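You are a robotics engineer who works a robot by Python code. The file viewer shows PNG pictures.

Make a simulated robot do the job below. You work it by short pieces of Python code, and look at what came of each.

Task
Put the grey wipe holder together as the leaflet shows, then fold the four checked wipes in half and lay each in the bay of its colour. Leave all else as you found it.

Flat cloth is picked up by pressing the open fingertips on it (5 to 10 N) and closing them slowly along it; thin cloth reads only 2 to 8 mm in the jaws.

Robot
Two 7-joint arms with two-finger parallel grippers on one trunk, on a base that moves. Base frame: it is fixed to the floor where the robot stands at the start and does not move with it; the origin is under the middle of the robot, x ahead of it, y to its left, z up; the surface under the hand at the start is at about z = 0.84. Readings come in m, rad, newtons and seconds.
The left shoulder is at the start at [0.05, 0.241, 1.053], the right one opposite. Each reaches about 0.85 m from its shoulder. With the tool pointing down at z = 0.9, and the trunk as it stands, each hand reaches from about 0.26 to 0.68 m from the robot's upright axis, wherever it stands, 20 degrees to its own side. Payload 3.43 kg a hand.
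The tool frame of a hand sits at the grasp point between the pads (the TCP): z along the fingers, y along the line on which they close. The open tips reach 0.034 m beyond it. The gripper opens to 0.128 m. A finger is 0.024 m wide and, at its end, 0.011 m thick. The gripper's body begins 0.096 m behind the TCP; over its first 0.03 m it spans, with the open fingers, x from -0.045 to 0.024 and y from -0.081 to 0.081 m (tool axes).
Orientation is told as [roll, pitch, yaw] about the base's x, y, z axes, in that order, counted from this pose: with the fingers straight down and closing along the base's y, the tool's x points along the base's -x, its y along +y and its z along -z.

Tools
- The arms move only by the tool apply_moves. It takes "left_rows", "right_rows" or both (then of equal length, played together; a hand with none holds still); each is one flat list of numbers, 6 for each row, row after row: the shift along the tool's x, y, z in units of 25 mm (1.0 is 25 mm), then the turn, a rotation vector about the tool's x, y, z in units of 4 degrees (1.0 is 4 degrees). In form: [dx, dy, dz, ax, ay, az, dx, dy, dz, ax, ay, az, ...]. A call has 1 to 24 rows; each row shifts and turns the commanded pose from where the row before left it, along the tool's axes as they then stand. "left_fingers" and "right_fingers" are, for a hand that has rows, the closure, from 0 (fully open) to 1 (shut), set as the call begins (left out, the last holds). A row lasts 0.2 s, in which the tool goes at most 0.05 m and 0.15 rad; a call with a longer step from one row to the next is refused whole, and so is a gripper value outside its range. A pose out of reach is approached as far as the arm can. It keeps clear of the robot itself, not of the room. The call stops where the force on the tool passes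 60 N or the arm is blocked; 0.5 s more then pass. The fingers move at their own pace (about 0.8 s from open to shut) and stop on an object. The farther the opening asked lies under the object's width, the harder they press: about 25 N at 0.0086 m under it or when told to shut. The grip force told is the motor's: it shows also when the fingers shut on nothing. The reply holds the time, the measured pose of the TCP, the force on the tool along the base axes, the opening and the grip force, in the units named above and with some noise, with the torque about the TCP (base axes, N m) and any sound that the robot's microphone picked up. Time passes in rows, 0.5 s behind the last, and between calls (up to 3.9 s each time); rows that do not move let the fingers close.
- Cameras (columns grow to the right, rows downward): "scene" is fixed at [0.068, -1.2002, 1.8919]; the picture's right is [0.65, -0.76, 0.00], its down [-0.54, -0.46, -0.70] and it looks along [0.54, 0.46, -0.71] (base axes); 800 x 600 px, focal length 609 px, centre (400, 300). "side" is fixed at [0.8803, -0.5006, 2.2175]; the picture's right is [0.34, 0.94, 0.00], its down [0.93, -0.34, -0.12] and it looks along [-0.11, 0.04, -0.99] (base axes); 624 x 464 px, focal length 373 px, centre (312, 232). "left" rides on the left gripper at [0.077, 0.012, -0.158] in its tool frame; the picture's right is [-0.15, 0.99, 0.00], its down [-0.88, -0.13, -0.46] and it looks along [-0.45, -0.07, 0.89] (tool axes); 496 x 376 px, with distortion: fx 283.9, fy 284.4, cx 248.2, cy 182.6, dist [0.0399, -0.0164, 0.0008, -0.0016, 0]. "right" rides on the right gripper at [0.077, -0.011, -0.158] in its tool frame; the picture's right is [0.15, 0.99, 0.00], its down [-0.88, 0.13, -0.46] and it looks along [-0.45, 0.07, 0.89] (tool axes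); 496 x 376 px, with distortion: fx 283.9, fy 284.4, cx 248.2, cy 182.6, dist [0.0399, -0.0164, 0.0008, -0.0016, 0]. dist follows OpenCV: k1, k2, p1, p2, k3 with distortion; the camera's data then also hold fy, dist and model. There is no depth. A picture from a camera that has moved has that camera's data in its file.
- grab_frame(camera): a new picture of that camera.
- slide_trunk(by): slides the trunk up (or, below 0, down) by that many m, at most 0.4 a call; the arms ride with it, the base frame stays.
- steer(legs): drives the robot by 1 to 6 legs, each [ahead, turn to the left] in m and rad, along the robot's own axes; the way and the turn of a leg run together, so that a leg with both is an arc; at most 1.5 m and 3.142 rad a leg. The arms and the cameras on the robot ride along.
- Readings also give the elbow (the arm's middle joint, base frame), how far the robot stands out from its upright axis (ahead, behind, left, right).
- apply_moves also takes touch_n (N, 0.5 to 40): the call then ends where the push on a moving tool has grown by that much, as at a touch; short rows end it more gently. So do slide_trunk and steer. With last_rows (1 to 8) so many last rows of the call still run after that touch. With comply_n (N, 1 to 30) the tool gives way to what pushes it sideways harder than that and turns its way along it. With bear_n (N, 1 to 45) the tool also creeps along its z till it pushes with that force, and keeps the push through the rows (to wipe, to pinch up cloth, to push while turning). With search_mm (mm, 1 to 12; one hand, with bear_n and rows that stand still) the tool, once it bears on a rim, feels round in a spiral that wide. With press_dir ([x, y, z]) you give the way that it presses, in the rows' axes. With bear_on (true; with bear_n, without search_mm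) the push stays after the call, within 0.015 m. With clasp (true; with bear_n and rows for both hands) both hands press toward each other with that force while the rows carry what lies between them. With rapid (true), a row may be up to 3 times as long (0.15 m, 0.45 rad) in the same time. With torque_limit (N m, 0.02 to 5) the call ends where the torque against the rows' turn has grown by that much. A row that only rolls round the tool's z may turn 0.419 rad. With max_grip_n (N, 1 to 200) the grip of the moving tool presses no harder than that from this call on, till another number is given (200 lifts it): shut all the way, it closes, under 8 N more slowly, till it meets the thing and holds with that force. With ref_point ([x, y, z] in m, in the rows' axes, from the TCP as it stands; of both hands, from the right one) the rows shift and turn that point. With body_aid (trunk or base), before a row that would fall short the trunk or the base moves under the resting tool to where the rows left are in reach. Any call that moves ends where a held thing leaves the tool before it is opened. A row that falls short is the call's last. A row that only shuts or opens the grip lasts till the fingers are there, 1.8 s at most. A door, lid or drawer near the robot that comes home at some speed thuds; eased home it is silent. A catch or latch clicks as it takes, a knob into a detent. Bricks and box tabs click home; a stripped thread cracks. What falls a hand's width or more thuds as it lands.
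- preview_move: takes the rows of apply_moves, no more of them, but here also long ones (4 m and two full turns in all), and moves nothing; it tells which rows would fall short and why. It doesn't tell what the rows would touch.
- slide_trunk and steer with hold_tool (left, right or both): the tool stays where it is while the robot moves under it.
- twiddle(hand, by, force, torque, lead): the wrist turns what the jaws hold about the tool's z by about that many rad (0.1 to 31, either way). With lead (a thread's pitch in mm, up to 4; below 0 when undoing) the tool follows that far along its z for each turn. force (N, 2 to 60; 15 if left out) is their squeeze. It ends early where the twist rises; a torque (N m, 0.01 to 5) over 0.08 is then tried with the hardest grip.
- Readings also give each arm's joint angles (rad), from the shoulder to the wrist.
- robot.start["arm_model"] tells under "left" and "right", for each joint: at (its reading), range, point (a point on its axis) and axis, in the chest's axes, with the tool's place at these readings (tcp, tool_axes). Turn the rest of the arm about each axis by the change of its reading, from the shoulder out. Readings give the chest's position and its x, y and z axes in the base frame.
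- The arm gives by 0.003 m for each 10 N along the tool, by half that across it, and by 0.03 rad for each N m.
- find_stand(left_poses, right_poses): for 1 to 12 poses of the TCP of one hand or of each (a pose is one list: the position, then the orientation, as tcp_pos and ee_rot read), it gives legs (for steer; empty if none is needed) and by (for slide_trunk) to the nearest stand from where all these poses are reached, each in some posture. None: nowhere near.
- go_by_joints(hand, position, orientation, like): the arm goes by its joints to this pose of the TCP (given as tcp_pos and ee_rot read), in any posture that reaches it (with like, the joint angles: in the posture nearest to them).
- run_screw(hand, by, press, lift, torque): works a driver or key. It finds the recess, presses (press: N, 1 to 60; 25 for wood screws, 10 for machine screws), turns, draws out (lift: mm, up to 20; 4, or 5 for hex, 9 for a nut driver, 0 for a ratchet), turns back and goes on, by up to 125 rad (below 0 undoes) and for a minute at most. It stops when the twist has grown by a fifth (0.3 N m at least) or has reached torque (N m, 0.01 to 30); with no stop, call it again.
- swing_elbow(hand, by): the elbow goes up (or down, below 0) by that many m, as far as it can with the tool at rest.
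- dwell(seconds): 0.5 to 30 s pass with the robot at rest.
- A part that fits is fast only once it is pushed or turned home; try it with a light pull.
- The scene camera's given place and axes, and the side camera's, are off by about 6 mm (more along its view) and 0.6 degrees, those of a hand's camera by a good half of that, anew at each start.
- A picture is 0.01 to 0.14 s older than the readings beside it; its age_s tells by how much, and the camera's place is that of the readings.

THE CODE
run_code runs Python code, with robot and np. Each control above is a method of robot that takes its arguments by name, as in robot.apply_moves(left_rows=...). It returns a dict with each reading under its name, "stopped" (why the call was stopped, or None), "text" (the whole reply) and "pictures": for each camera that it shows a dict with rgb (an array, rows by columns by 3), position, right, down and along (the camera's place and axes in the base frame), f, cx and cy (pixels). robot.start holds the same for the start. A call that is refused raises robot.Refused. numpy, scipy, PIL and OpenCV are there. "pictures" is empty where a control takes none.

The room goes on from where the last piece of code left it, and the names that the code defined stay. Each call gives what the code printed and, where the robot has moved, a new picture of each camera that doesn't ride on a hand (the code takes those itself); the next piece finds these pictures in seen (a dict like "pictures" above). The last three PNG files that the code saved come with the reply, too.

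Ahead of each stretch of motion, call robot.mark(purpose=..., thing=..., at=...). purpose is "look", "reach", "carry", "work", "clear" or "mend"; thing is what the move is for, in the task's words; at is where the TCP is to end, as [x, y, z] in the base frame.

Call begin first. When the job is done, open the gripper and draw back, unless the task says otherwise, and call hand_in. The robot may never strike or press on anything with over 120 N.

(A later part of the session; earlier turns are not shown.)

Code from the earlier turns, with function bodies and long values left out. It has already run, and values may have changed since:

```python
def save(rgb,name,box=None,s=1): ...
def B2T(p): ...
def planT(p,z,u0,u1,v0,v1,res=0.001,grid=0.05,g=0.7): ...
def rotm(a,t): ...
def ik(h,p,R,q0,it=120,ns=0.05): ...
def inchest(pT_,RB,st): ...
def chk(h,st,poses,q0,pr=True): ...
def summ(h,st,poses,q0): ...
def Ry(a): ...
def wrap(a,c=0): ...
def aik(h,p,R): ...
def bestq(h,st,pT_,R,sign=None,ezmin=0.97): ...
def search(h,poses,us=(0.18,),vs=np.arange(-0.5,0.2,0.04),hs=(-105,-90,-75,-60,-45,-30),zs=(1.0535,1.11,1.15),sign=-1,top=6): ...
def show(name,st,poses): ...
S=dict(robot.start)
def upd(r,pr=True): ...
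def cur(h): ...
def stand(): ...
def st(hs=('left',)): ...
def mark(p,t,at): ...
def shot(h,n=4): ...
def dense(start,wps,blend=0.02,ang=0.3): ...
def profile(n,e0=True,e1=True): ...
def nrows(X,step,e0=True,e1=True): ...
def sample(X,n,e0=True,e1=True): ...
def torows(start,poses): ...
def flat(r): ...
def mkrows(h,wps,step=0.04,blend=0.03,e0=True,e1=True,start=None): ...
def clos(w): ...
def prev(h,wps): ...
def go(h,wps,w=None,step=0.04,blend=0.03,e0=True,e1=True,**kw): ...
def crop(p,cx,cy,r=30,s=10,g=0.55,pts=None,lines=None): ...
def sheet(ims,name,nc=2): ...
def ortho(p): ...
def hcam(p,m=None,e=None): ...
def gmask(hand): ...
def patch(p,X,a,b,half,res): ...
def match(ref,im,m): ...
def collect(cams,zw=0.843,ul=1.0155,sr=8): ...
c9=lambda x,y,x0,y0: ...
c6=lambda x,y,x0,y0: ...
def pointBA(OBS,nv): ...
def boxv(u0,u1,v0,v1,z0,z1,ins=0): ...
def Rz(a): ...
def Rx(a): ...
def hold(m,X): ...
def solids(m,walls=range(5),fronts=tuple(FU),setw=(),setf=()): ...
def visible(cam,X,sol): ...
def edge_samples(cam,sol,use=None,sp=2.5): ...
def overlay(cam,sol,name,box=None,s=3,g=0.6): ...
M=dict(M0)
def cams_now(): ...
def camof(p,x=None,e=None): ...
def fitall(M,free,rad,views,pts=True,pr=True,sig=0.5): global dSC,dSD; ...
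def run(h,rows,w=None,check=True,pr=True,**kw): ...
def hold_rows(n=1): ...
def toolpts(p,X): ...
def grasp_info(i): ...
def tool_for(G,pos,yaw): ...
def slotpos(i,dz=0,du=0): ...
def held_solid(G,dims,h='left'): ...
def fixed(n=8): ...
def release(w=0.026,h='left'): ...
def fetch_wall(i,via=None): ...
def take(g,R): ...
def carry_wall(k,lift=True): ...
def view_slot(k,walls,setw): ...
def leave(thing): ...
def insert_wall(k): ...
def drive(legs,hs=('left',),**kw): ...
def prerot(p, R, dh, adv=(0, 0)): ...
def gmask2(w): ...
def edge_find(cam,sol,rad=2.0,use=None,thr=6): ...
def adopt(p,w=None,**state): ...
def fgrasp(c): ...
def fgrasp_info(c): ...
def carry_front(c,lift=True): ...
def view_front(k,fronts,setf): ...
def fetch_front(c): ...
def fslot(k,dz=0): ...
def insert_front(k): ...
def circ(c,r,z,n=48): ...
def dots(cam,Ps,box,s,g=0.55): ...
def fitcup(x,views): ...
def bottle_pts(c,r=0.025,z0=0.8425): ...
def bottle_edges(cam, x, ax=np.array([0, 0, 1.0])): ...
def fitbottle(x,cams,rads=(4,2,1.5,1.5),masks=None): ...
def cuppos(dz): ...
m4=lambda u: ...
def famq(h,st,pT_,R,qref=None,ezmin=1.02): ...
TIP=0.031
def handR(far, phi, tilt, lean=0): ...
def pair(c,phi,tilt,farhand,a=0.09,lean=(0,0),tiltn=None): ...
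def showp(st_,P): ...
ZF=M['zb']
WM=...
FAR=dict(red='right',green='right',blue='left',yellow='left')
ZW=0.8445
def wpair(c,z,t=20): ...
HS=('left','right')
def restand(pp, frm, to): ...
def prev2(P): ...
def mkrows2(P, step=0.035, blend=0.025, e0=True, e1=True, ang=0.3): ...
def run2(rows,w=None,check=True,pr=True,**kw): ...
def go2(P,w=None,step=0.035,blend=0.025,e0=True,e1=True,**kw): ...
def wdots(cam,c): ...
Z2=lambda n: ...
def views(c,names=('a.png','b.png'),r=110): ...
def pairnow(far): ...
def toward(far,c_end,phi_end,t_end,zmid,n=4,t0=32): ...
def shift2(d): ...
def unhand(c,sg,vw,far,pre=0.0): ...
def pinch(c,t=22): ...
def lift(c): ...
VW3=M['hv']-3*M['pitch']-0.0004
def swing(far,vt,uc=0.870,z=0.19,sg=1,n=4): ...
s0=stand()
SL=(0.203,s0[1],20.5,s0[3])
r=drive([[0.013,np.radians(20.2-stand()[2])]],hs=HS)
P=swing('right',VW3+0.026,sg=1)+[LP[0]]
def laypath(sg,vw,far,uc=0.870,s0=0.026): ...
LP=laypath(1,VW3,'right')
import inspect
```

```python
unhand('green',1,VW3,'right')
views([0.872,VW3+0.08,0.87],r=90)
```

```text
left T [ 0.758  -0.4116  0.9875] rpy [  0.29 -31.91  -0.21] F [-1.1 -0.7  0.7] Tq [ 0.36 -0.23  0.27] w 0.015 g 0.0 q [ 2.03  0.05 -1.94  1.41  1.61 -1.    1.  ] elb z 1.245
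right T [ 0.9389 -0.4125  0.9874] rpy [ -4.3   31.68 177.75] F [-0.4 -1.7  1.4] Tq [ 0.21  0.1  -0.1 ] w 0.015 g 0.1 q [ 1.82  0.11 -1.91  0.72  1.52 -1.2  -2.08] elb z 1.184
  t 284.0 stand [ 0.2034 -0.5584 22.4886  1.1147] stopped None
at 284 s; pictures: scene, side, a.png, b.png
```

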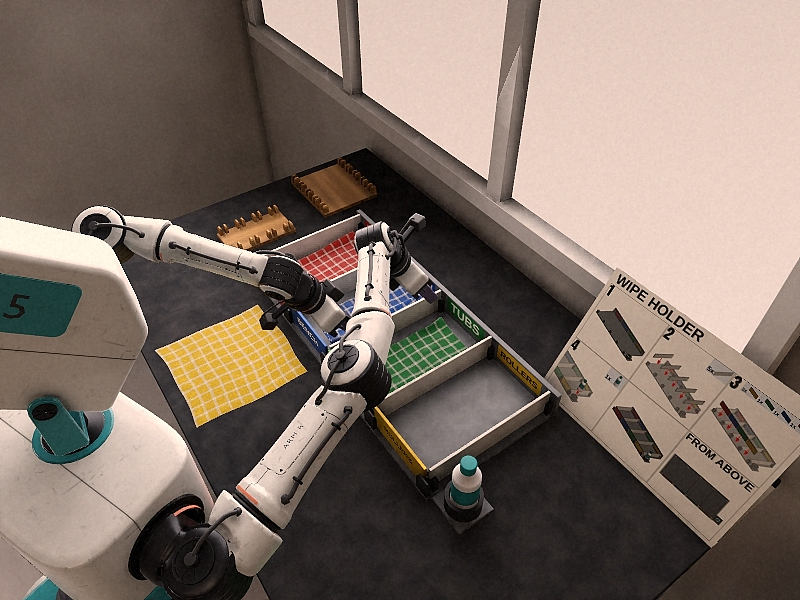

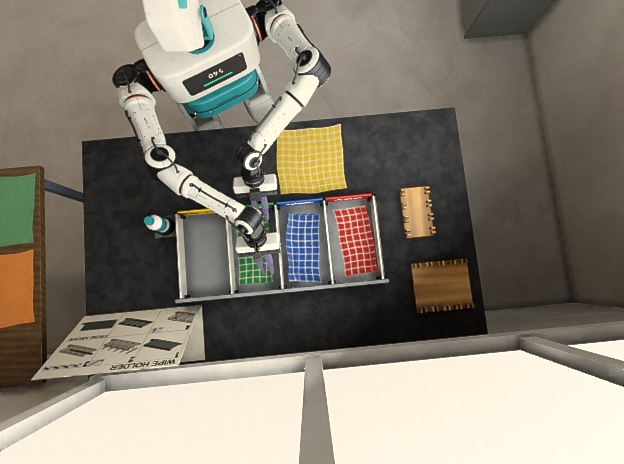

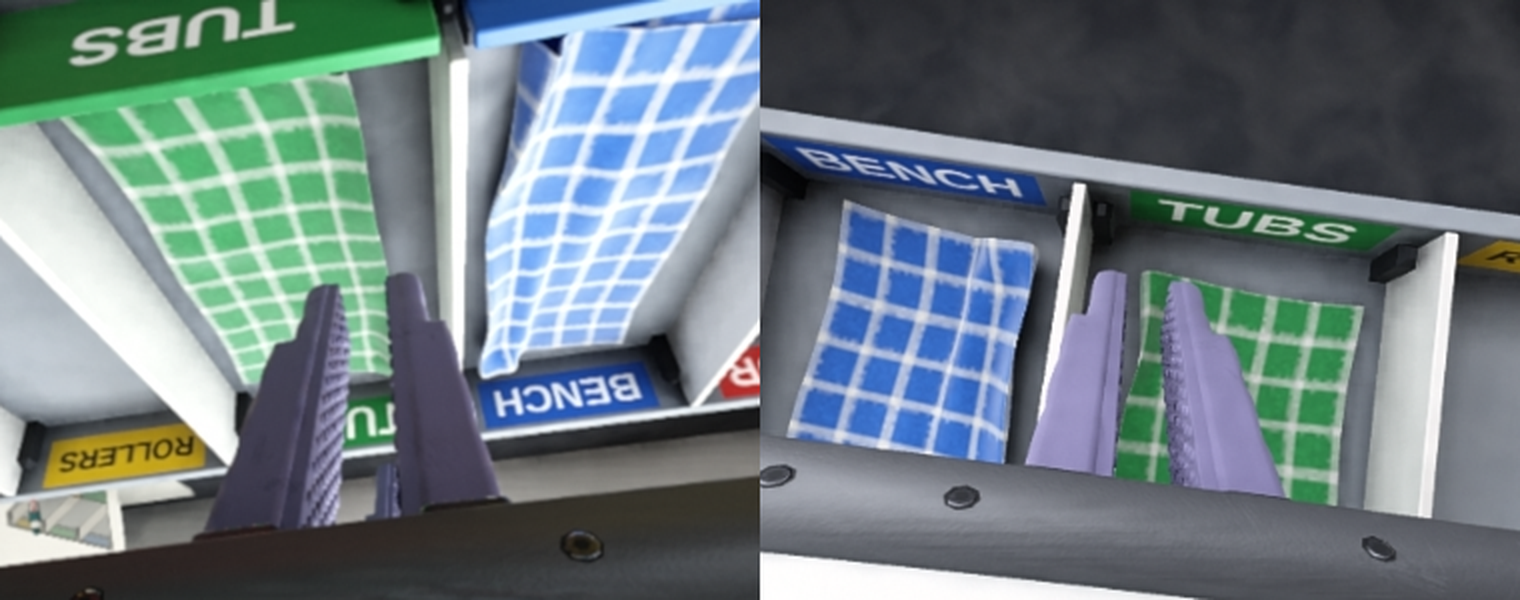

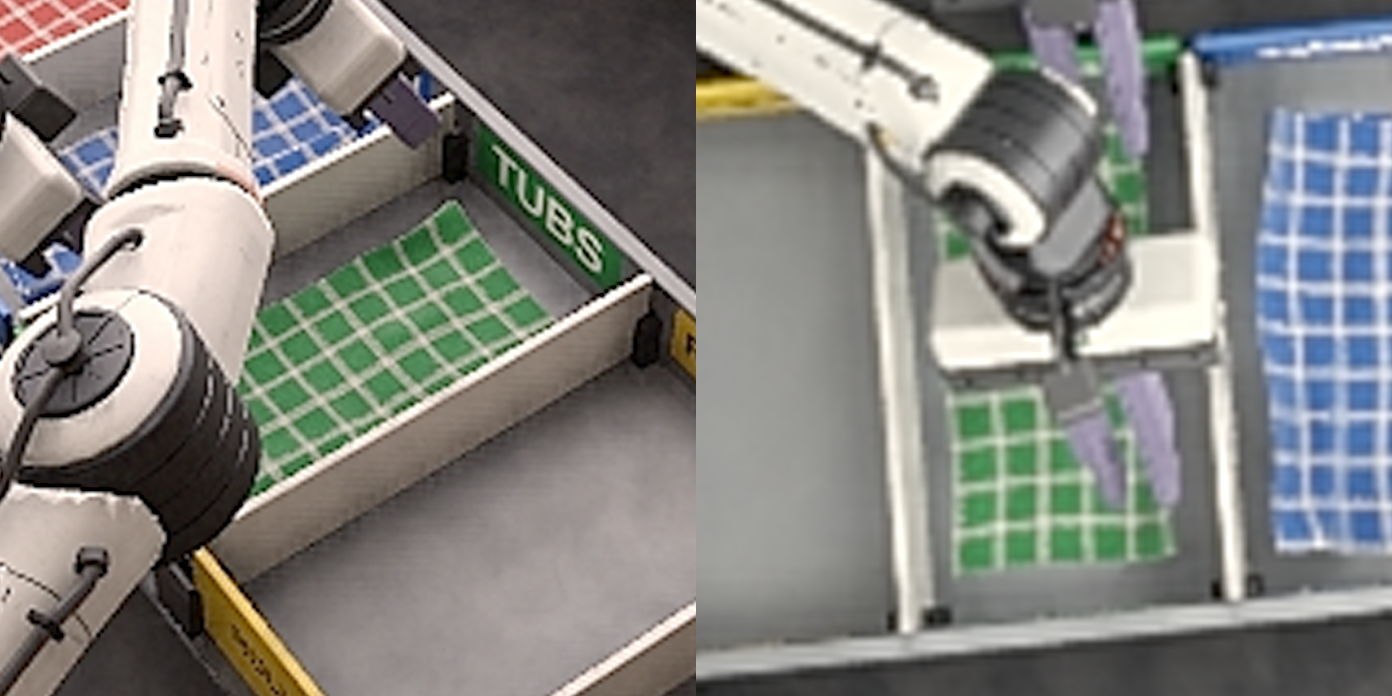

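```python
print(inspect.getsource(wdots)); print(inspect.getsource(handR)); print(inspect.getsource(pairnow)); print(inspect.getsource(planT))
WM['yellow']=([0.548,-0.232],89.4)
a,b=fixed(8)
A=planT(a,0.8445,0.39,0.71,-0.39,-0.07,0.0005,0.05); B=planT(b,0.8445,0.39,0.71,-0.39,-0.07,0.0005,0.05)
save(np.hstack([A,B]),'a.png')
P=toward('right',WM['yellow'][0]+[0.915],WM['yellow'][1]-180,-22,0.955)
showp(P) if 'showp' in globals() else None
r=prev2(P+[wpair('yellow',ZW,22),wpair('yellow',1.043,27)])
```

```text
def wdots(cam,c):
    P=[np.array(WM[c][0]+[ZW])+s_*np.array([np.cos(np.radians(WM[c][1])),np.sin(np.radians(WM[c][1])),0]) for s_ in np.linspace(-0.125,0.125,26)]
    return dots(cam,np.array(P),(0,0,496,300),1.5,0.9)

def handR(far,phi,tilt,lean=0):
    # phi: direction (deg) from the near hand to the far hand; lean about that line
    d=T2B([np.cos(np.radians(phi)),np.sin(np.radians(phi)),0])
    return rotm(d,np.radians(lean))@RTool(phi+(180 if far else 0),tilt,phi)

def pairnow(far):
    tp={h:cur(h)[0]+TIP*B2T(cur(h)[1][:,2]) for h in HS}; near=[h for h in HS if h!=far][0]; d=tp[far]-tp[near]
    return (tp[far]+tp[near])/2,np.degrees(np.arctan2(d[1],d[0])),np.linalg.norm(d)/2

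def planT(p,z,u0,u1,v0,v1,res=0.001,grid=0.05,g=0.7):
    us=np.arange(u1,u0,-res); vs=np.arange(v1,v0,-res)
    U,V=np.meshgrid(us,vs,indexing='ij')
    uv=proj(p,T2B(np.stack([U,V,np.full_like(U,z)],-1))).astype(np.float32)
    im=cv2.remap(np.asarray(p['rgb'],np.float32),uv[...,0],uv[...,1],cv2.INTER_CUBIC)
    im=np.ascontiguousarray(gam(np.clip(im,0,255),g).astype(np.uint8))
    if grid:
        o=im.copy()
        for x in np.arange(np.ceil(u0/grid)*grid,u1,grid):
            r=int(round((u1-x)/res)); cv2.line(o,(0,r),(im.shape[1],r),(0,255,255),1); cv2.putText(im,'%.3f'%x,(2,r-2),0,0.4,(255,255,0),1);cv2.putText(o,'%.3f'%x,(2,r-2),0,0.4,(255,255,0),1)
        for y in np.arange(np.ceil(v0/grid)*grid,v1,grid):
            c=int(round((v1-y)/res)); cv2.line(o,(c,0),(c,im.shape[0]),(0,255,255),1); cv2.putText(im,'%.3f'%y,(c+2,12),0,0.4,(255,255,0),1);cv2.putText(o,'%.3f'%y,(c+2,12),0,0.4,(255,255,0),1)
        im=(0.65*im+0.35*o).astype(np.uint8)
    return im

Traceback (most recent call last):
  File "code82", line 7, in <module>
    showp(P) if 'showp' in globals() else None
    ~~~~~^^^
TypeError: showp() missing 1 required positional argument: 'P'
at 284 s; pictures: a.png
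```

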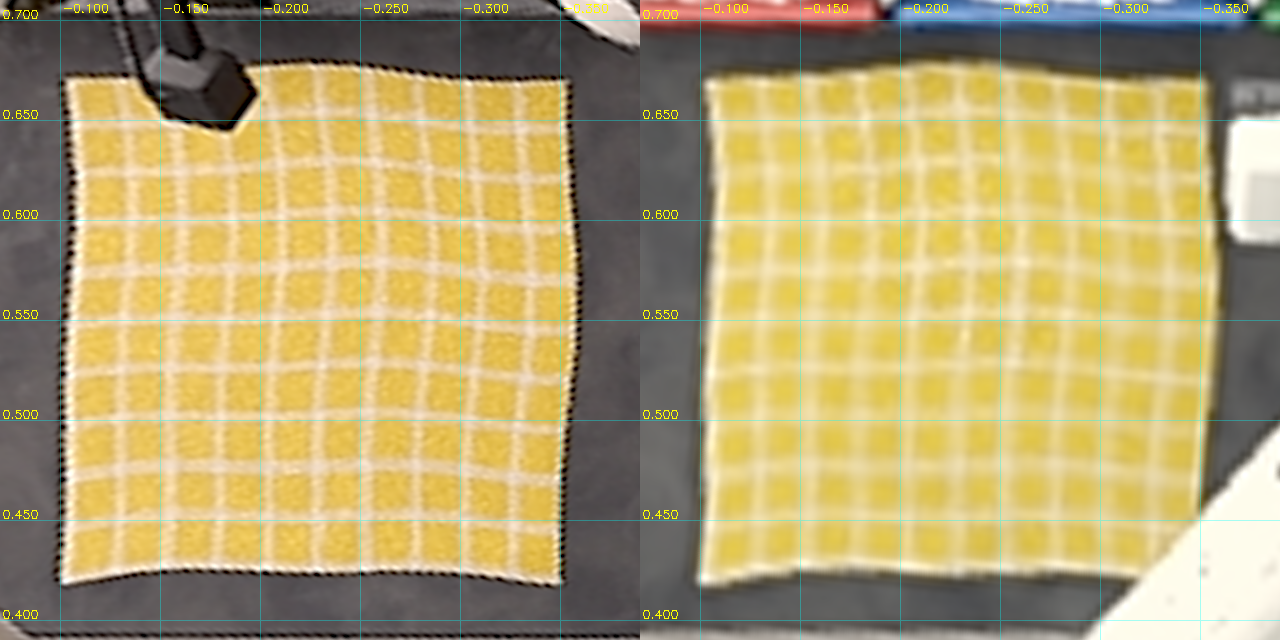

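```python
WM['yellow']=([0.549,-0.231],89.5)
P=toward('right',WM['yellow'][0]+[0.915],WM['yellow'][1]-180,-22,0.955)
for pp in P: print({h:(pp[h][0].round(3)) for h in HS})
r=prev2(P+[wpair('yellow',ZW,22),wpair('yellow',1.043,27)])
# compare P[-1] with wpair
w_=wpair('yellow',0.915,22)
for h in HS: print(h,(P[-1][h][0]-w_[h][0]).round(4),np.abs(P[-1][h][1]-w_[h][1]).max())
# clearance of hand to bottle
def handpts(h,p,R):
    pts=[]
    for x in(-0.045,0.024):
        for y in(-0.081,0,0.081):
            for z in(-0.096,-0.126,-0.16): pts.append(('body',[x,y,z]))
    cy=0.012 if h=='left' else -0.011
    for dx in(-0.02,0.025):
        for dy in(-0.025,0.025):
            for dz in(-0.03,0.01): pts.append(('cam',[0.077+dx,cy+dy,-0.158+dz]))
    for z in (-0.2,-0.25,-0.3):
        for a_ in np.arange(0,360,45): pts.append(('wrist',[0.05*np.cos(np.radians(a_)),0.05*np.sin(np.radians(a_)),z]))
    return [(n,p+B2T(R@np.array(q))) for n,q in pts]
def dbottle(q):
    r=np.hypot(q[0]-0.750,q[1]+0.786)-0.027; dz=q[2]-1.005
    return np.hypot(max(r,0),max(dz,0)) if (r>0 or dz>0) else max(r,dz)
LP=laypath(-1,VW3,'left')
for pp in LP+[pair([0.865,VW3-0.137,ZF+0.11],0,32,'left',lean=(-4,0))]:
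    hp=handpts('right',*pp['right']); d=[(dbottle(q),n,q.round(3)) for n,q in hp]; d.sort(key=lambda x:x[0]); print(pp['right'][0].round(3),'%.3f'%d[0][0],d[0][1],d[0][2])
```

```text
{'left': array([ 0.694, -0.328,  0.984]), 'right': array([ 0.86 , -0.397,  0.984])}
{'left': array([ 0.642, -0.255,  0.986]), 'right': array([ 0.768, -0.383,  0.986])}
{'left': array([ 0.596, -0.197,  0.986]), 'right': array([ 0.664, -0.364,  0.986])}
{'left': array([ 0.55 , -0.153,  0.944]), 'right': array([ 0.548, -0.333,  0.944])}
every row is in reach
left [0. 0. 0.] 3.3306690738754696e-16
right [0. 0. 0.] 4.163336342344337e-17
[ 0.764 -0.579  1.062] 0.150 body [ 0.692 -0.671  1.116]
[ 0.764 -0.589  1.05 ] 0.141 body [ 0.694 -0.678  1.109]
[ 0.764 -0.586  1.028] 0.129 body [ 0.694 -0.674  1.089]
[ 0.765 -0.575  0.994] 0.119 body [ 0.696 -0.663  1.056]
[ 0.765 -0.589  0.973] 0.101 body [ 0.696 -0.676  1.037]
[ 0.765 -0.622  0.947] 0.065 body [ 0.758 -0.711  1.047]
[ 0.765 -0.657  0.912] 0.019 body [ 0.758 -0.743  1.014]
[ 0.765 -0.68   0.888] -0.005 body [ 0.758 -0.765  0.991]
[ 0.759 -0.685  0.988] 0.064 body [ 0.687 -0.766  1.056]
at 284 s; pictures: scene, side
```

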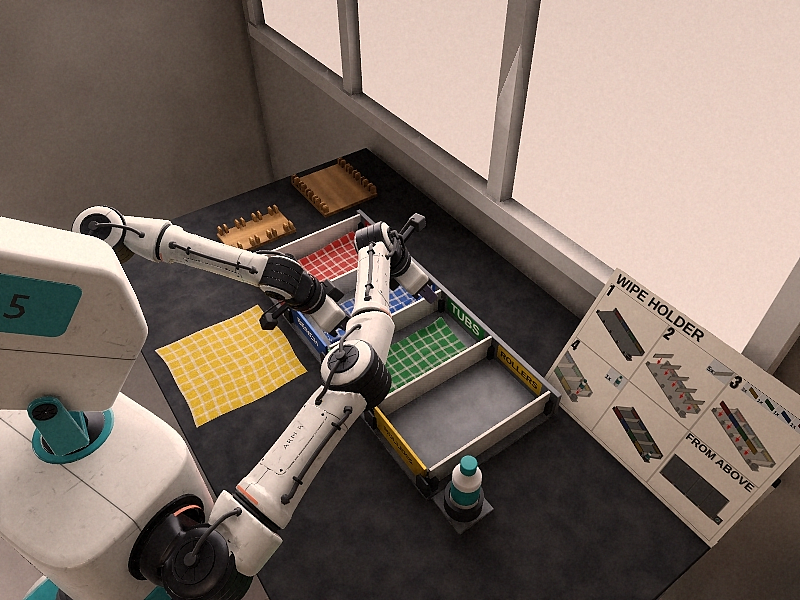

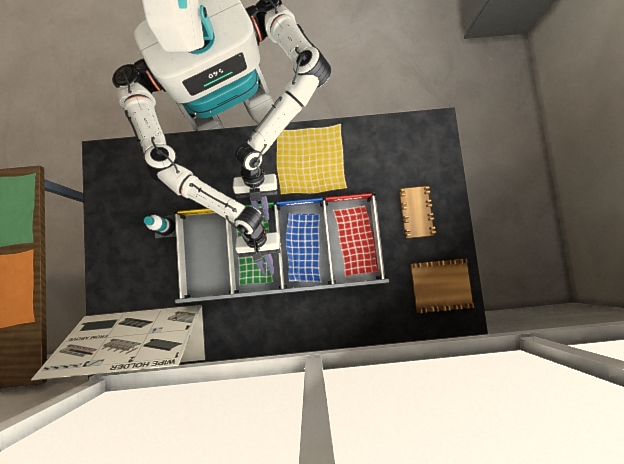

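```python
VW4=-0.724
def laypathY(uc=0.870,s0=0.026,ln=(4,4,4,4,5,7,9,10),lf=(0,0,0,1,2,3,4,4)):
    K=[(s0,0.185,31,32),(0.037,0.172,31,31),(0.035,0.150,31,31),(0.024,0.116,31,30),(0.038,0.095,31,30),(0.072,0.069,31,29),(0.107,0.034,31.5,29),(0.131,0.010,32,29)]
    return [pair([uc,VW4+s_,ZF+z],0,tf,'left',lean=(lf[i],ln[i]),tiltn=tn) for i,(s_,z,tf,tn) in enumerate(K)]
for pp in laypathY():
    hp=handpts('right',*pp['right']); d=[(dbottle(q),n,q.round(3)) for n,q in hp]; d.sort(key=lambda x:x[0]); print(pp['right'][0].round(3),'%.3f'%d[0][0],d[0][1],d[0][2], 'zaxis',B2T(pp['right'][1][:,2]).round(2),B2T(pp['left'][1][:,2]).round(2))
print('green/red path z axes')
for pp in laypath(1,VW3,'right'): print('near',B2T(pp['left'][1][:,2]).round(2),'far',B2T(pp['right'][1][:,2]).round(2))
```

```text
[ 0.764 -0.7    1.062] 0.124 body [ 0.692 -0.785  1.125] zaxis [ 0.53  0.06 -0.85] [ 0.52  0.   -0.86]
[ 0.764 -0.689  1.05 ] 0.113 body [ 0.694 -0.775  1.114] zaxis [ 0.52  0.06 -0.86] [ 0.52  0.   -0.86]
[ 0.764 -0.691  1.028] 0.092 body [ 0.694 -0.777  1.092] zaxis [ 0.52  0.06 -0.86] [ 0.52  0.   -0.86]
[ 0.765 -0.702  0.994] 0.061 body [ 0.696 -0.788  1.059] zaxis [ 0.5   0.06 -0.86] [ 0.52  0.01 -0.86]
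[ 0.765 -0.688  0.973] 0.043 body [ 0.696 -0.775  1.037] zaxis [ 0.5   0.08 -0.86] [ 0.52  0.03 -0.86]
[ 0.765 -0.655  0.947] 0.039 body [ 0.758 -0.749  1.042] zaxis [ 0.48  0.11 -0.87] [ 0.52  0.04 -0.86]
[ 0.765 -0.621  0.912] 0.042 body [ 0.758 -0.718  1.004] zaxis [ 0.48  0.14 -0.86] [ 0.52  0.06 -0.85]
[ 0.765 -0.598  0.888] 0.059 body [ 0.743 -0.7    1.004] zaxis [ 0.48  0.15 -0.86] [ 0.53  0.06 -0.85]
green/red path z axes
near [ 0.53 -0.15 -0.84] far [ 0.52  0.   -0.86]
near [ 0.52 -0.1  -0.85] far [ 0.52  0.   -0.86]
near [ 0.52 -0.09 -0.85] far [ 0.52  0.   -0.86]
near [ 0.5  -0.09 -0.86] far [ 0.52  0.01 -0.86]
near [ 0.5  -0.08 -0.86] far [ 0.52  0.03 -0.86]
near [ 0.48 -0.06 -0.87] far [ 0.52  0.04 -0.86]
near [ 0.48 -0.05 -0.87] far [ 0.52  0.06 -0.85]
near [ 0.48 -0.03 -0.87] far [ 0.53  0.06 -0.85]
at 284 s; pictures: none, as the robot has not moved
```

```python
s0=tuple(float(x) for x in stand())
def swingfrom(c,phi,far,vt,uc=0.870,z=0.19,ln=4,n=4):
    e=np.array([uc,vt,ZF+z]); out=[]
    for k in range(1,n):
        f=k/n; out.append(pair(c+(e-c)*f,phi*(1-f),27+4*f,far,lean=(0,ln*f),tiltn=27+5*f))
    return out
for hd in(-16,-19,-22,-25):
    s1=(s0[0],s0[1],hd,s0[3]); print('heading',hd)
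    L=wpair('yellow',1.043,27); L1=restand(L,s0,s1)
    tp={h:L1[h][0]+TIP*B2T(L1[h][1][:,2]) for h in HS}; c=(tp['left']+tp['right'])/2; d=tp['left']-tp['right']; phi=np.degrees(np.arctan2(d[1],d[0]))
    Q=swingfrom(c,phi,'left',VW4+0.026)+laypathY()+[pair([0.865,VW4+0.137,ZF+0.11],0,32,'left',lean=(4,10))]
    print(c.round(3),round(phi,1))
    r=prev2(P+[wpair('yellow',ZW,22),L]+[restand(pp,s1,s0) for pp in Q])
    if hd in(-19,-22): showp(s1,Q)
```

```text
heading -16
[ 0.678 -0.517  1.043] 51.0
left hand would fall short: row 10, 11, 12, 13, 14 (row 10: the arm is stretched; short by 0.035 m and 0.105 rad; another posture of the arm reaches the last pose; with body_aid the robot looks for a place from which the rows are in reach)
heading -19
[ 0.679 -0.542  1.043] 48.0
left hand would fall short: row 10, 13 (row 10: the arm is stretched; short by 0.016 m and 0.052 rad; another posture of the arm reaches the last pose; with body_aid the robot looks for a place from which the rows are in reach)
   l 0.42 [ 2.29  0.38 -2.11  1.48  1.78 -1.59 -1.28] | r 0.73 [ 2.05  0.33 -1.59  1.73  1.83 -1.18  0.49] | 
   l 0.48 [ 2.18  0.24 -2.09  1.2   1.74 -1.49 -1.58] | r 0.71 [ 1.97  0.31 -1.54  1.66  1.68 -1.25  0.66] | 
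   l 0.41 [ 1.9   0.12 -1.66  0.82  1.35 -1.57 -1.94] | r 0.66 [ 1.95  0.26 -1.55  1.54  1.59 -1.27  0.81] | 
   l -1.00 None | r 0.58 [ 1.92  0.18 -1.58  1.37  1.5  -1.29  0.93] | 
   l -1.00 None | r 0.55 [ 1.9   0.15 -1.58  1.36  1.49 -1.29  0.95] | 
   l -1.00 None | r 0.56 [ 1.87  0.16 -1.6   1.39  1.46 -1.26  0.97] | 
   l -1.00 None | r 0.59 [ 1.76  0.19 -1.56  1.42  1.37 -1.27  0.96] | 
   l 0.15 [ 1.55 -0.14 -0.87  0.39  0.5  -1.42 -2.4 ] | r 0.57 [ 1.73  0.17 -1.58  1.42  1.34 -1.24  1.01] | 
   l 0.33 [ 1.39  0.   -0.8   0.69  0.41 -1.52 -2.38] | r 0.50 [ 1.68  0.1  -1.6   1.38  1.32 -1.19  1.05] | 
   l 0.45 [ 1.29  0.14 -0.88  0.88  0.47 -1.53 -2.34] | r 0.43 [ 1.57  0.03 -1.57  1.35  1.21 -1.18  1.1 ] | 
   l 0.51 [ 1.24  0.24 -0.96  0.99  0.53 -1.5  -2.29] | r 0.37 [ 1.53 -0.03 -1.6   1.31  1.17 -1.14  1.14] | 
   l 0.52 [ 1.65  0.34 -1.46  1.01  1.06 -1.47 -2.17] | r 0.38 [ 1.73 -0.02 -1.55  1.36  1.3  -1.22  1.17] | 
heading -22
[ 0.679 -0.567  1.043] 45.0
every row is in reach
   l 0.42 [ 2.3   0.4  -2.12  1.49  1.78 -1.58 -1.28] | r 0.71 [ 2.04  0.31 -1.59  1.71  1.83 -1.18  0.48] | 
   l 0.47 [ 2.15  0.31 -2.02  1.24  1.67 -1.54 -1.56] | r 0.67 [ 2.02  0.27 -1.61  1.62  1.74 -1.19  0.63] | 
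   l 0.46 [ 1.95  0.2  -1.76  0.9   1.43 -1.55 -1.9 ] | r 0.60 [ 1.94  0.2  -1.55  1.49  1.6  -1.27  0.78] | 
   l -1.00 None | r 0.51 [ 1.91  0.1  -1.57  1.31  1.51 -1.28  0.89] | 
   l 0.20 [ 1.65 -0.04 -0.84  0.47  0.55 -1.56 -2.41] | r 0.48 [ 1.89  0.07 -1.57  1.29  1.5  -1.28  0.9 ] | 
   l 0.24 [ 1.59 -0.02 -0.85  0.54  0.54 -1.55 -2.38] | r 0.49 [ 1.86  0.09 -1.59  1.32  1.47 -1.25  0.93] | 
   l 0.21 [ 1.55 -0.06 -0.86  0.48  0.51 -1.49 -2.37] | r 0.52 [ 1.76  0.12 -1.56  1.35  1.38 -1.26  0.92] | 
   l 0.29 [ 1.48  0.   -0.87  0.62  0.5  -1.52 -2.34] | r 0.50 [ 1.72  0.1  -1.58  1.36  1.35 -1.22  0.96] | 
   l 0.41 [ 1.37  0.12 -0.87  0.83  0.49 -1.57 -2.32] | r 0.43 [ 1.68  0.02 -1.6   1.32  1.34 -1.18  1.01] | 
   l 0.51 [ 1.4   0.31 -1.21  0.99  0.77 -1.48 -2.18] | r 0.36 [ 1.57 -0.05 -1.57  1.28  1.23 -1.17  1.06] | 
   l 0.57 [ 1.38  0.41 -1.29  1.09  0.81 -1.42 -2.12] | r 0.30 [ 1.53 -0.1  -1.6   1.24  1.19 -1.12  1.09] | 
   l 0.58 [ 1.75  0.44 -1.65  1.11  1.2  -1.41 -2.09] | r 0.31 [ 1.73 -0.09 -1.54  1.3   1.31 -1.2   1.13] | 
heading -25
[ 0.678 -0.592  1.043] 42.0
every row is in reach
at 284 s; pictures: scene, side
```

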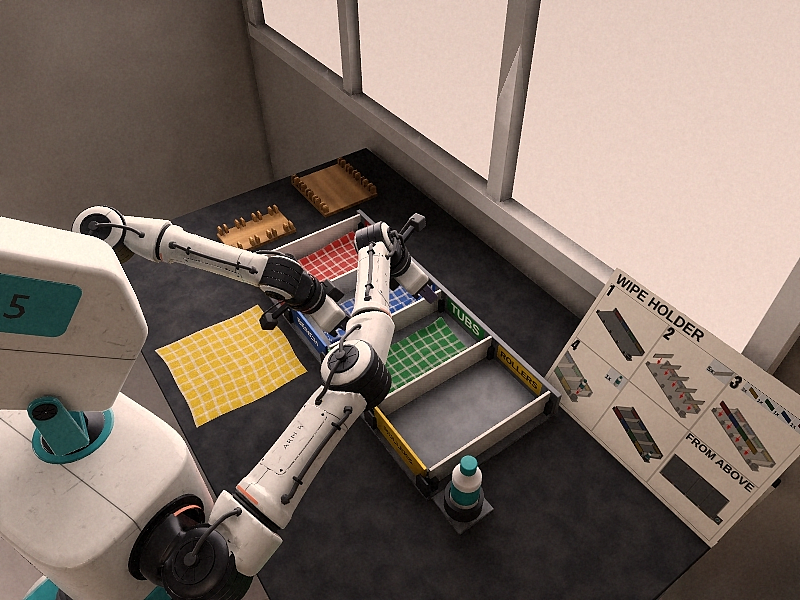

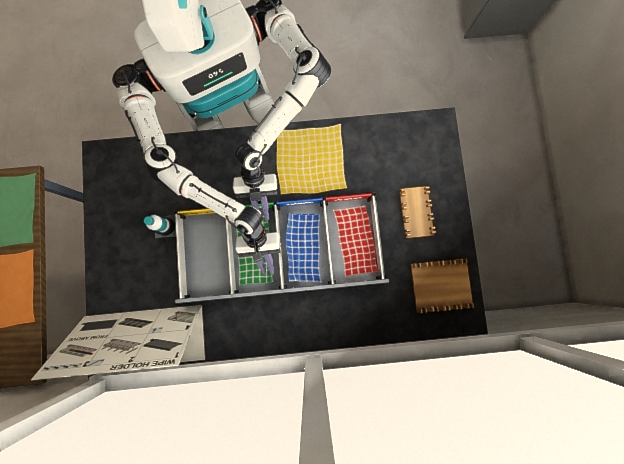

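```python
print([l for l in S['text'].split('\n') if 'stands out' in l or 'trunk' in l])
LFY=(-8,-8,-7,-7,-5,-2,1,3); LNY=(2,2,2,2,3,5,7,8)
def swingfrom(c,phi,far,vt,uc=0.870,z=0.19,ln=2,lf=-8,n=4):
    e=np.array([uc,vt,ZF+z]); out=[]
    for k in range(1,n):
        f=k/n; out.append(pair(c+(e-c)*f,phi*(1-f),27+4*f,far,lean=(lf*f,ln*f),tiltn=27+5*f))
    return out
for hd in(-19,-21,-23):
    s1=(s0[0],s0[1],hd,s0[3]); print('heading',hd)
    L=wpair('yellow',1.043,27); L1=restand(L,s0,s1)
    tp={h:L1[h][0]+TIP*B2T(L1[h][1][:,2]) for h in HS}; c=(tp['left']+tp['right'])/2; d=tp['left']-tp['right']; phi=np.degrees(np.arctan2(d[1],d[0]))
    Q=swingfrom(c,phi,'left',VW4+0.026)+laypathY(ln=LNY,lf=LFY)+[pair([0.865,VW4+0.137,ZF+0.11],0,32,'left',lean=(3,8))]
    r=prev2(P+[wpair('yellow',ZW,22),L]+[restand(pp,s1,s0) for pp in Q])
    if hd in(-19,-21): showp(s1,Q)
for pp in laypathY(ln=LNY,lf=LFY):
    hp=handpts('right',*pp['right']); d=[(dbottle(q),n,q.round(3)) for n,q in hp]; d.sort(key=lambda x:x[0]); print(pp['right'][0].round(3),'%.3f'%d[0][0],d[0][1],d[0][2])
```

```text
['trunk travel left (down, up): [-0.286, 0.115]', 'stands out: [0.77, 0.28, 0.3, 0.33]']
heading -19
every row is in reach
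   l 0.45 [ 2.31  0.4  -2.12  1.52  1.78 -1.55 -1.26] | r 0.73 [ 2.05  0.33 -1.59  1.74  1.82 -1.18  0.5 ] | 
   l 0.53 [ 2.17  0.32 -2.02  1.28  1.67 -1.48 -1.52] | r 0.71 [ 1.96  0.3  -1.53  1.66  1.66 -1.27  0.67] | 
   l 0.50 [ 1.91  0.23 -1.67  0.97  1.38 -1.49 -1.84] | r 0.65 [ 1.95  0.25 -1.55  1.54  1.57 -1.29  0.81] | 
   l 0.15 [ 1.69 -0.09 -0.83  0.39  0.66 -1.45 -2.4 ] | r 0.56 [ 1.92  0.16 -1.57  1.36  1.48 -1.32  0.93] | 
   l 0.25 [ 1.62 -0.02 -0.84  0.56  0.66 -1.49 -2.36] | r 0.53 [ 1.9   0.13 -1.58  1.35  1.47 -1.32  0.94] | 
   l 0.26 [ 1.58 -0.02 -0.85  0.58  0.63 -1.48 -2.34] | r 0.54 [ 1.86  0.14 -1.6   1.38  1.44 -1.29  0.97] | 
   l 0.26 [ 1.52 -0.04 -0.87  0.57  0.61 -1.43 -2.32] | r 0.57 [ 1.76  0.17 -1.56  1.41  1.35 -1.3   0.96] | 
   l 0.31 [ 1.46  0.   -0.87  0.65  0.58 -1.45 -2.31] | r 0.55 [ 1.73  0.15 -1.58  1.41  1.32 -1.27  1.  ] | 
   l 0.40 [ 1.38  0.09 -0.88  0.8   0.55 -1.5  -2.31] | r 0.48 [ 1.69  0.08 -1.6   1.37  1.3  -1.23  1.05] | 
   l 0.48 [ 1.27  0.18 -0.87  0.93  0.5  -1.51 -2.31] | r 0.41 [ 1.57  0.01 -1.57  1.34  1.19 -1.21  1.1 ] | 
   l 0.52 [ 1.28  0.28 -1.04  1.    0.61 -1.47 -2.25] | r 0.35 [ 1.54 -0.05 -1.6   1.3   1.16 -1.17  1.14] | 
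   l 0.53 [ 1.65  0.36 -1.46  1.03  1.07 -1.46 -2.16] | r 0.36 [ 1.74 -0.04 -1.55  1.35  1.29 -1.25  1.16] | 
heading -21
every row is in reach
   l 0.44 [ 2.32  0.41 -2.13  1.53  1.78 -1.55 -1.25] | r 0.71 [ 2.04  0.31 -1.59  1.72  1.82 -1.18  0.49] | 
   l 0.53 [ 2.18  0.35 -2.03  1.3   1.67 -1.47 -1.51] | r 0.68 [ 2.03  0.28 -1.61  1.63  1.73 -1.2   0.65] | 
   l 0.53 [ 1.96  0.27 -1.77  1.02  1.46 -1.46 -1.82] | r 0.61 [ 1.94  0.21 -1.54  1.5   1.57 -1.29  0.79] | 
   l 0.25 [ 1.64 -0.   -0.84  0.55  0.66 -1.52 -2.35] | r 0.51 [ 1.91  0.11 -1.56  1.32  1.48 -1.31  0.9 ] | 
   l 0.32 [ 1.58  0.06 -0.84  0.67  0.66 -1.54 -2.32] | r 0.48 [ 1.89  0.08 -1.57  1.3   1.48 -1.31  0.92] | 
   l 0.33 [ 1.54  0.06 -0.85  0.69  0.63 -1.53 -2.31] | r 0.49 [ 1.86  0.09 -1.59  1.34  1.44 -1.28  0.94] | 
   l 0.33 [ 1.49  0.04 -0.86  0.69  0.61 -1.48 -2.29] | r 0.52 [ 1.76  0.12 -1.56  1.36  1.35 -1.29  0.94] | 
   l 0.37 [ 1.43  0.07 -0.87  0.75  0.58 -1.49 -2.28] | r 0.50 [ 1.72  0.1  -1.58  1.37  1.32 -1.26  0.98] | 
   l 0.45 [ 1.35  0.16 -0.86  0.88  0.55 -1.53 -2.29] | r 0.43 [ 1.68  0.03 -1.6   1.33  1.31 -1.22  1.02] | 
   l 0.52 [ 1.36  0.3  -1.12  1.    0.72 -1.47 -2.19] | r 0.36 [ 1.57 -0.04 -1.57  1.29  1.2  -1.2   1.07] | 
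   l 0.56 [ 1.34  0.38 -1.2   1.07  0.75 -1.44 -2.16] | r 0.30 [ 1.54 -0.1  -1.6   1.25  1.17 -1.16  1.1 ] | 
   l 0.57 [ 1.75  0.42 -1.65  1.09  1.21 -1.39 -2.1 ] | r 0.31 [ 1.74 -0.09 -1.54  1.3   1.29 -1.24  1.13] | 
heading -23
every row is in reach
[ 0.764 -0.699  1.063] 0.127 body [ 0.692 -0.782  1.128]
[ 0.764 -0.688  1.05 ] 0.116 body [ 0.694 -0.771  1.117]
[ 0.764 -0.69   1.028] 0.095 body [ 0.694 -0.773  1.095]
[ 0.765 -0.701  0.994] 0.064 body [ 0.696 -0.784  1.062]
[ 0.765 -0.687  0.973] 0.045 body [ 0.696 -0.772  1.04 ]
[ 0.765 -0.654  0.947] 0.043 body [ 0.697 -0.741  1.012]
[ 0.765 -0.62   0.912] 0.046 body [ 0.758 -0.714  1.007]
[ 0.765 -0.597  0.888] 0.064 body [ 0.743 -0.695  1.008]
at 284 s; pictures: scene, side
```

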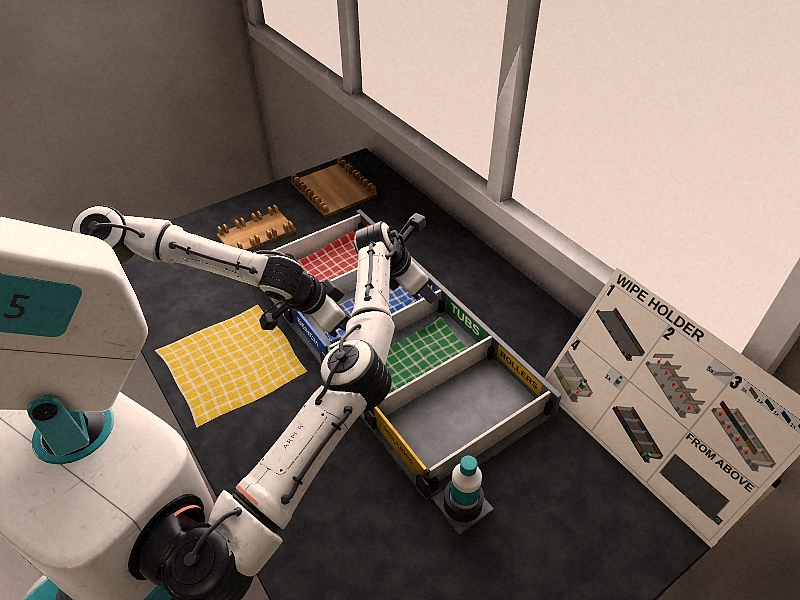

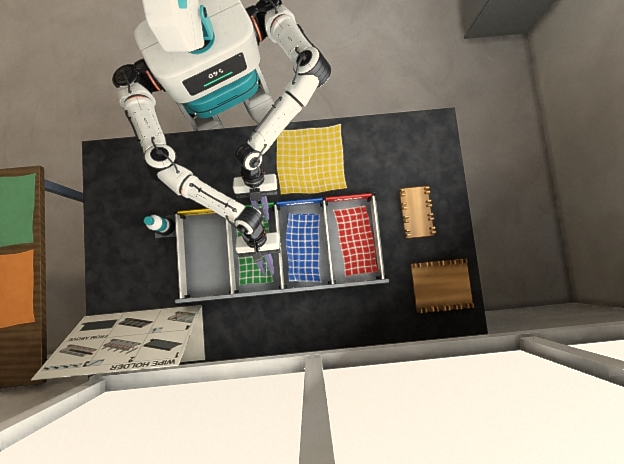

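```python
mark('reach','yellow checked wipe',wpair('yellow',ZW+0.004,22)['left'][0])
go2(P,w=0.04,step=0.038)
save(np.hstack([wdots(camof(shot(h),e=np.zeros(6)),'yellow') for h in HS]),'a.png')
```

```text
left T [ 0.5503 -0.1528  0.9425] rpy [  0.23  21.77 -90.34] F [ 0.7 -1.6 -0.5] Tq [0.33 0.16 0.04] w 0.04 g 0.1 q [ 2.04  0.64 -2.01  1.84  1.6  -1.58 -0.86] elb z 1.224
right T [ 0.5485 -0.3323  0.9439] rpy [ -0.11 -22.17  89.74] F [0.2 0.1 1.2] Tq [-0.24  0.04 -0.19] w 0.04 g 0.0 q [ 1.92  0.25 -1.77  1.84  1.71 -1.02  0.41] elb z 1.213
  t 287.9 stand [ 0.2033 -0.5585 22.4886  1.1138] stopped None
at 288 s; pictures: scene, side, a.png
```

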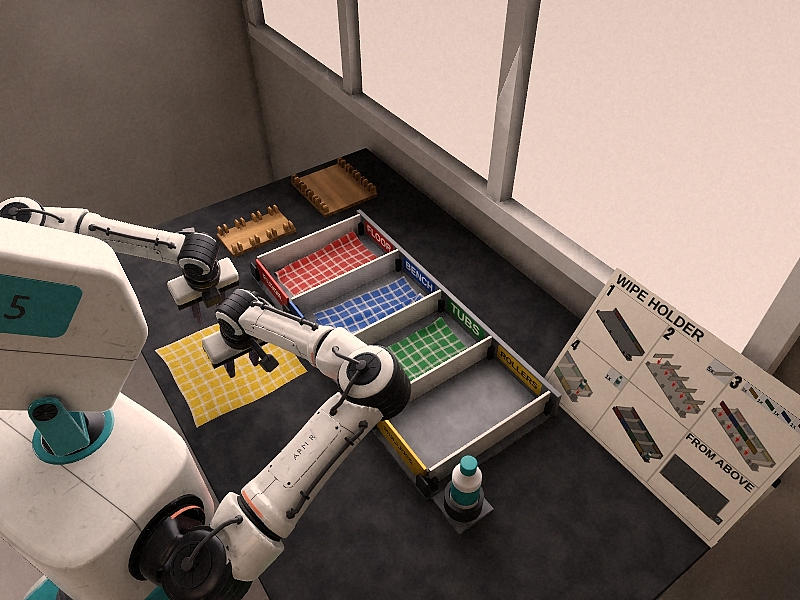

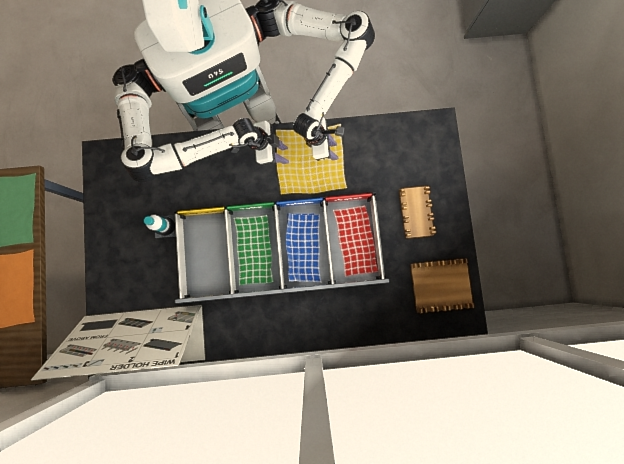

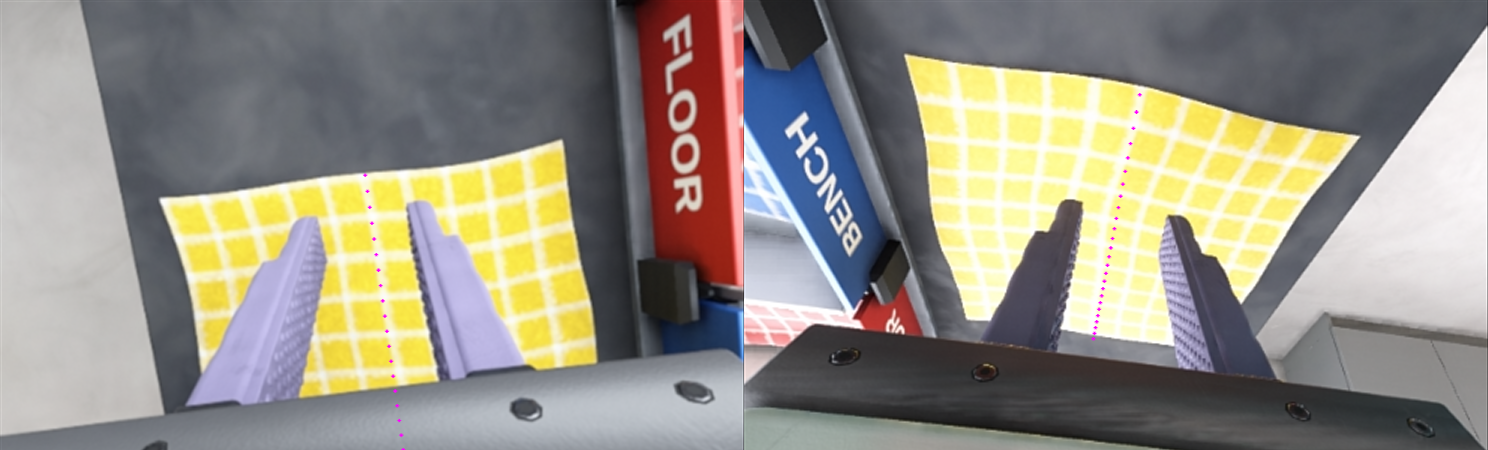

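```python
ok=pinch('yellow'); print(ok)
```

```text
bear [6.2, 6.2]
left T [ 0.5493 -0.1509  0.8772] rpy [  0.52  22.29 -90.11] F [-0.2  1.2  5.2] Tq [0.13 0.14 0.09] w 0.0037 g 3.7 q [ 1.91  0.63 -2.06  1.85  1.47 -1.49 -0.78] elb z 1.192
right T [ 0.5481 -0.33    0.8771] rpy [ -0.29 -22.12  89.4 ] F [-0.2 -1.4  8.5] Tq [-0.26 -0.19 -0.14] w 0.0025 g 3.7 q [ 1.82  0.22 -1.88  1.84  1.55 -0.92  0.49] elb z 1.183
  t 296.6 stand [ 0.2026 -0.559  22.4886  1.1147] stopped None
left T [ 0.5499 -0.1505  0.8772] rpy [  0.4   22.   -90.23] F [ 0.3 -0.1  5. ] Tq [ 0.05 -0.01  0.03] w 0.0019 g 24.8 q [ 1.91  0.63 -2.06  1.85  1.48 -1.49 -0.79] elb z 1.192
right T [ 0.5483 -0.3302  0.8771] rpy [ -0.4  -22.17  89.34] F [-0.6 -1.   7.6] Tq [-0.28 -0.25 -0.18] w 0.0019 g 25.0 q [ 1.82  0.22 -1.88  1.85  1.55 -0.92  0.49] elb z 1.183
  t 297.4 stand [ 0.2028 -0.5591 22.4886  1.1147] stopped None
True
at 297 s; pictures: scene, side, c.png
```

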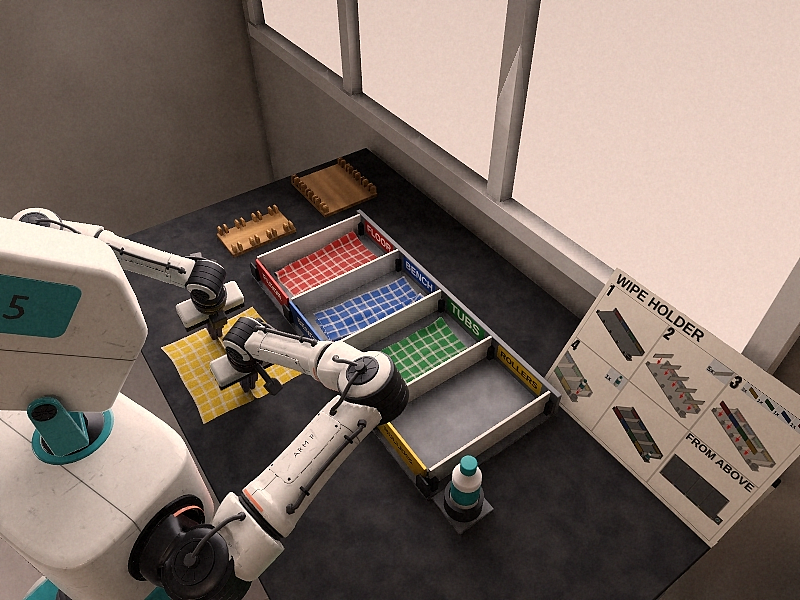

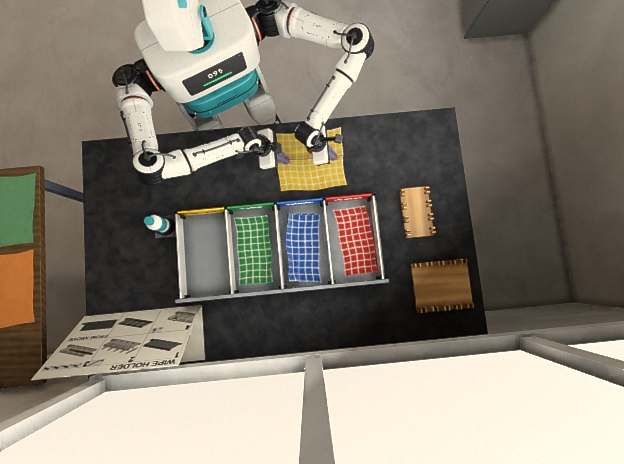

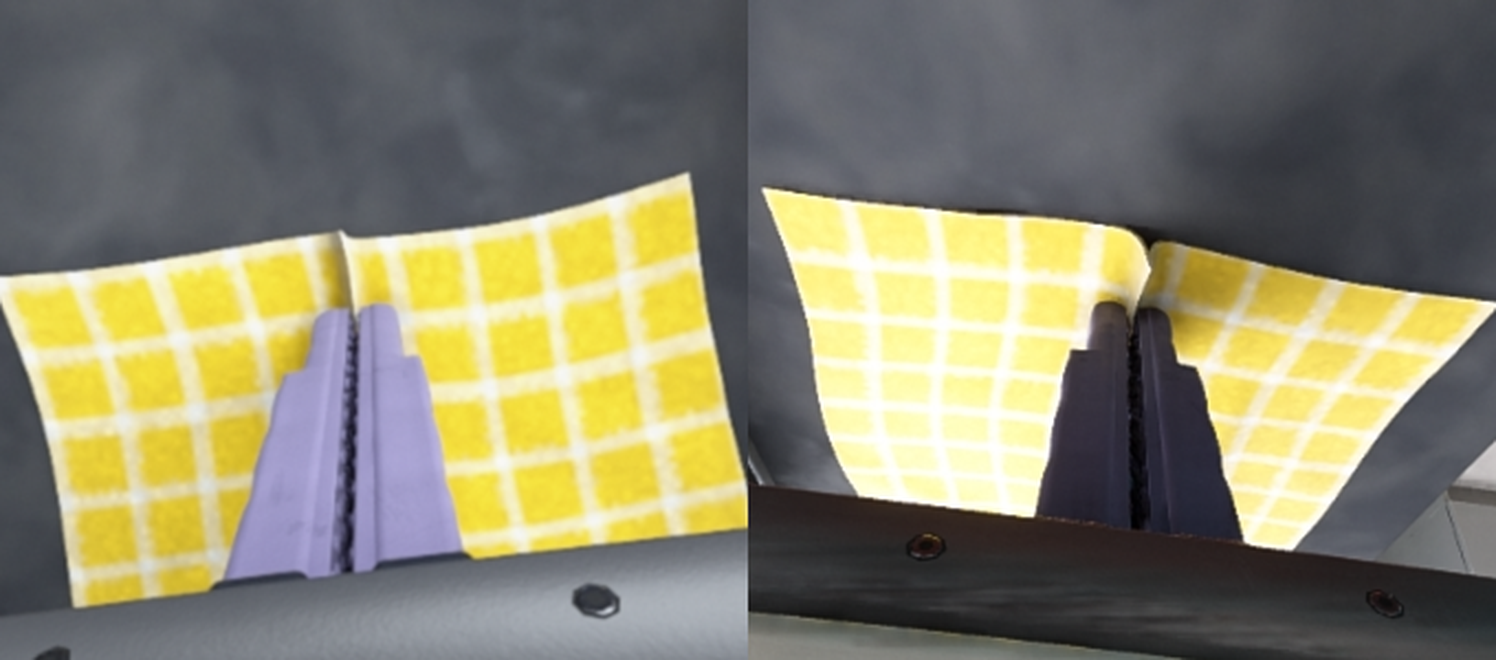

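```python
lift('yellow')
views([0.549,-0.231,0.98],r=100)
```

```text
left T [ 0.55   -0.1555  1.0674] rpy [ -0.11  27.1  -90.63] F [ 1.1 -0.5 -1.5] Tq [0.22 0.17 0.22] w 0.0019 g 24.4 q [ 2.28  0.56 -1.97  1.72  1.76 -1.78 -0.98] elb z 1.285
right T [ 0.55   -0.3341  1.0673] rpy [  0.52 -26.59  89.45] F [0.6 1.3 1.5] Tq [-0.51  0.04 -0.13] w 0.0019 g 25.5 q [ 2.06  0.32 -1.58  1.77  1.92 -1.17  0.31] elb z 1.255
  t 299.9 stand [ 0.2033 -0.5584 22.4942  1.114 ] stopped None
at 301 s; pictures: scene, side, a.png, b.png
```

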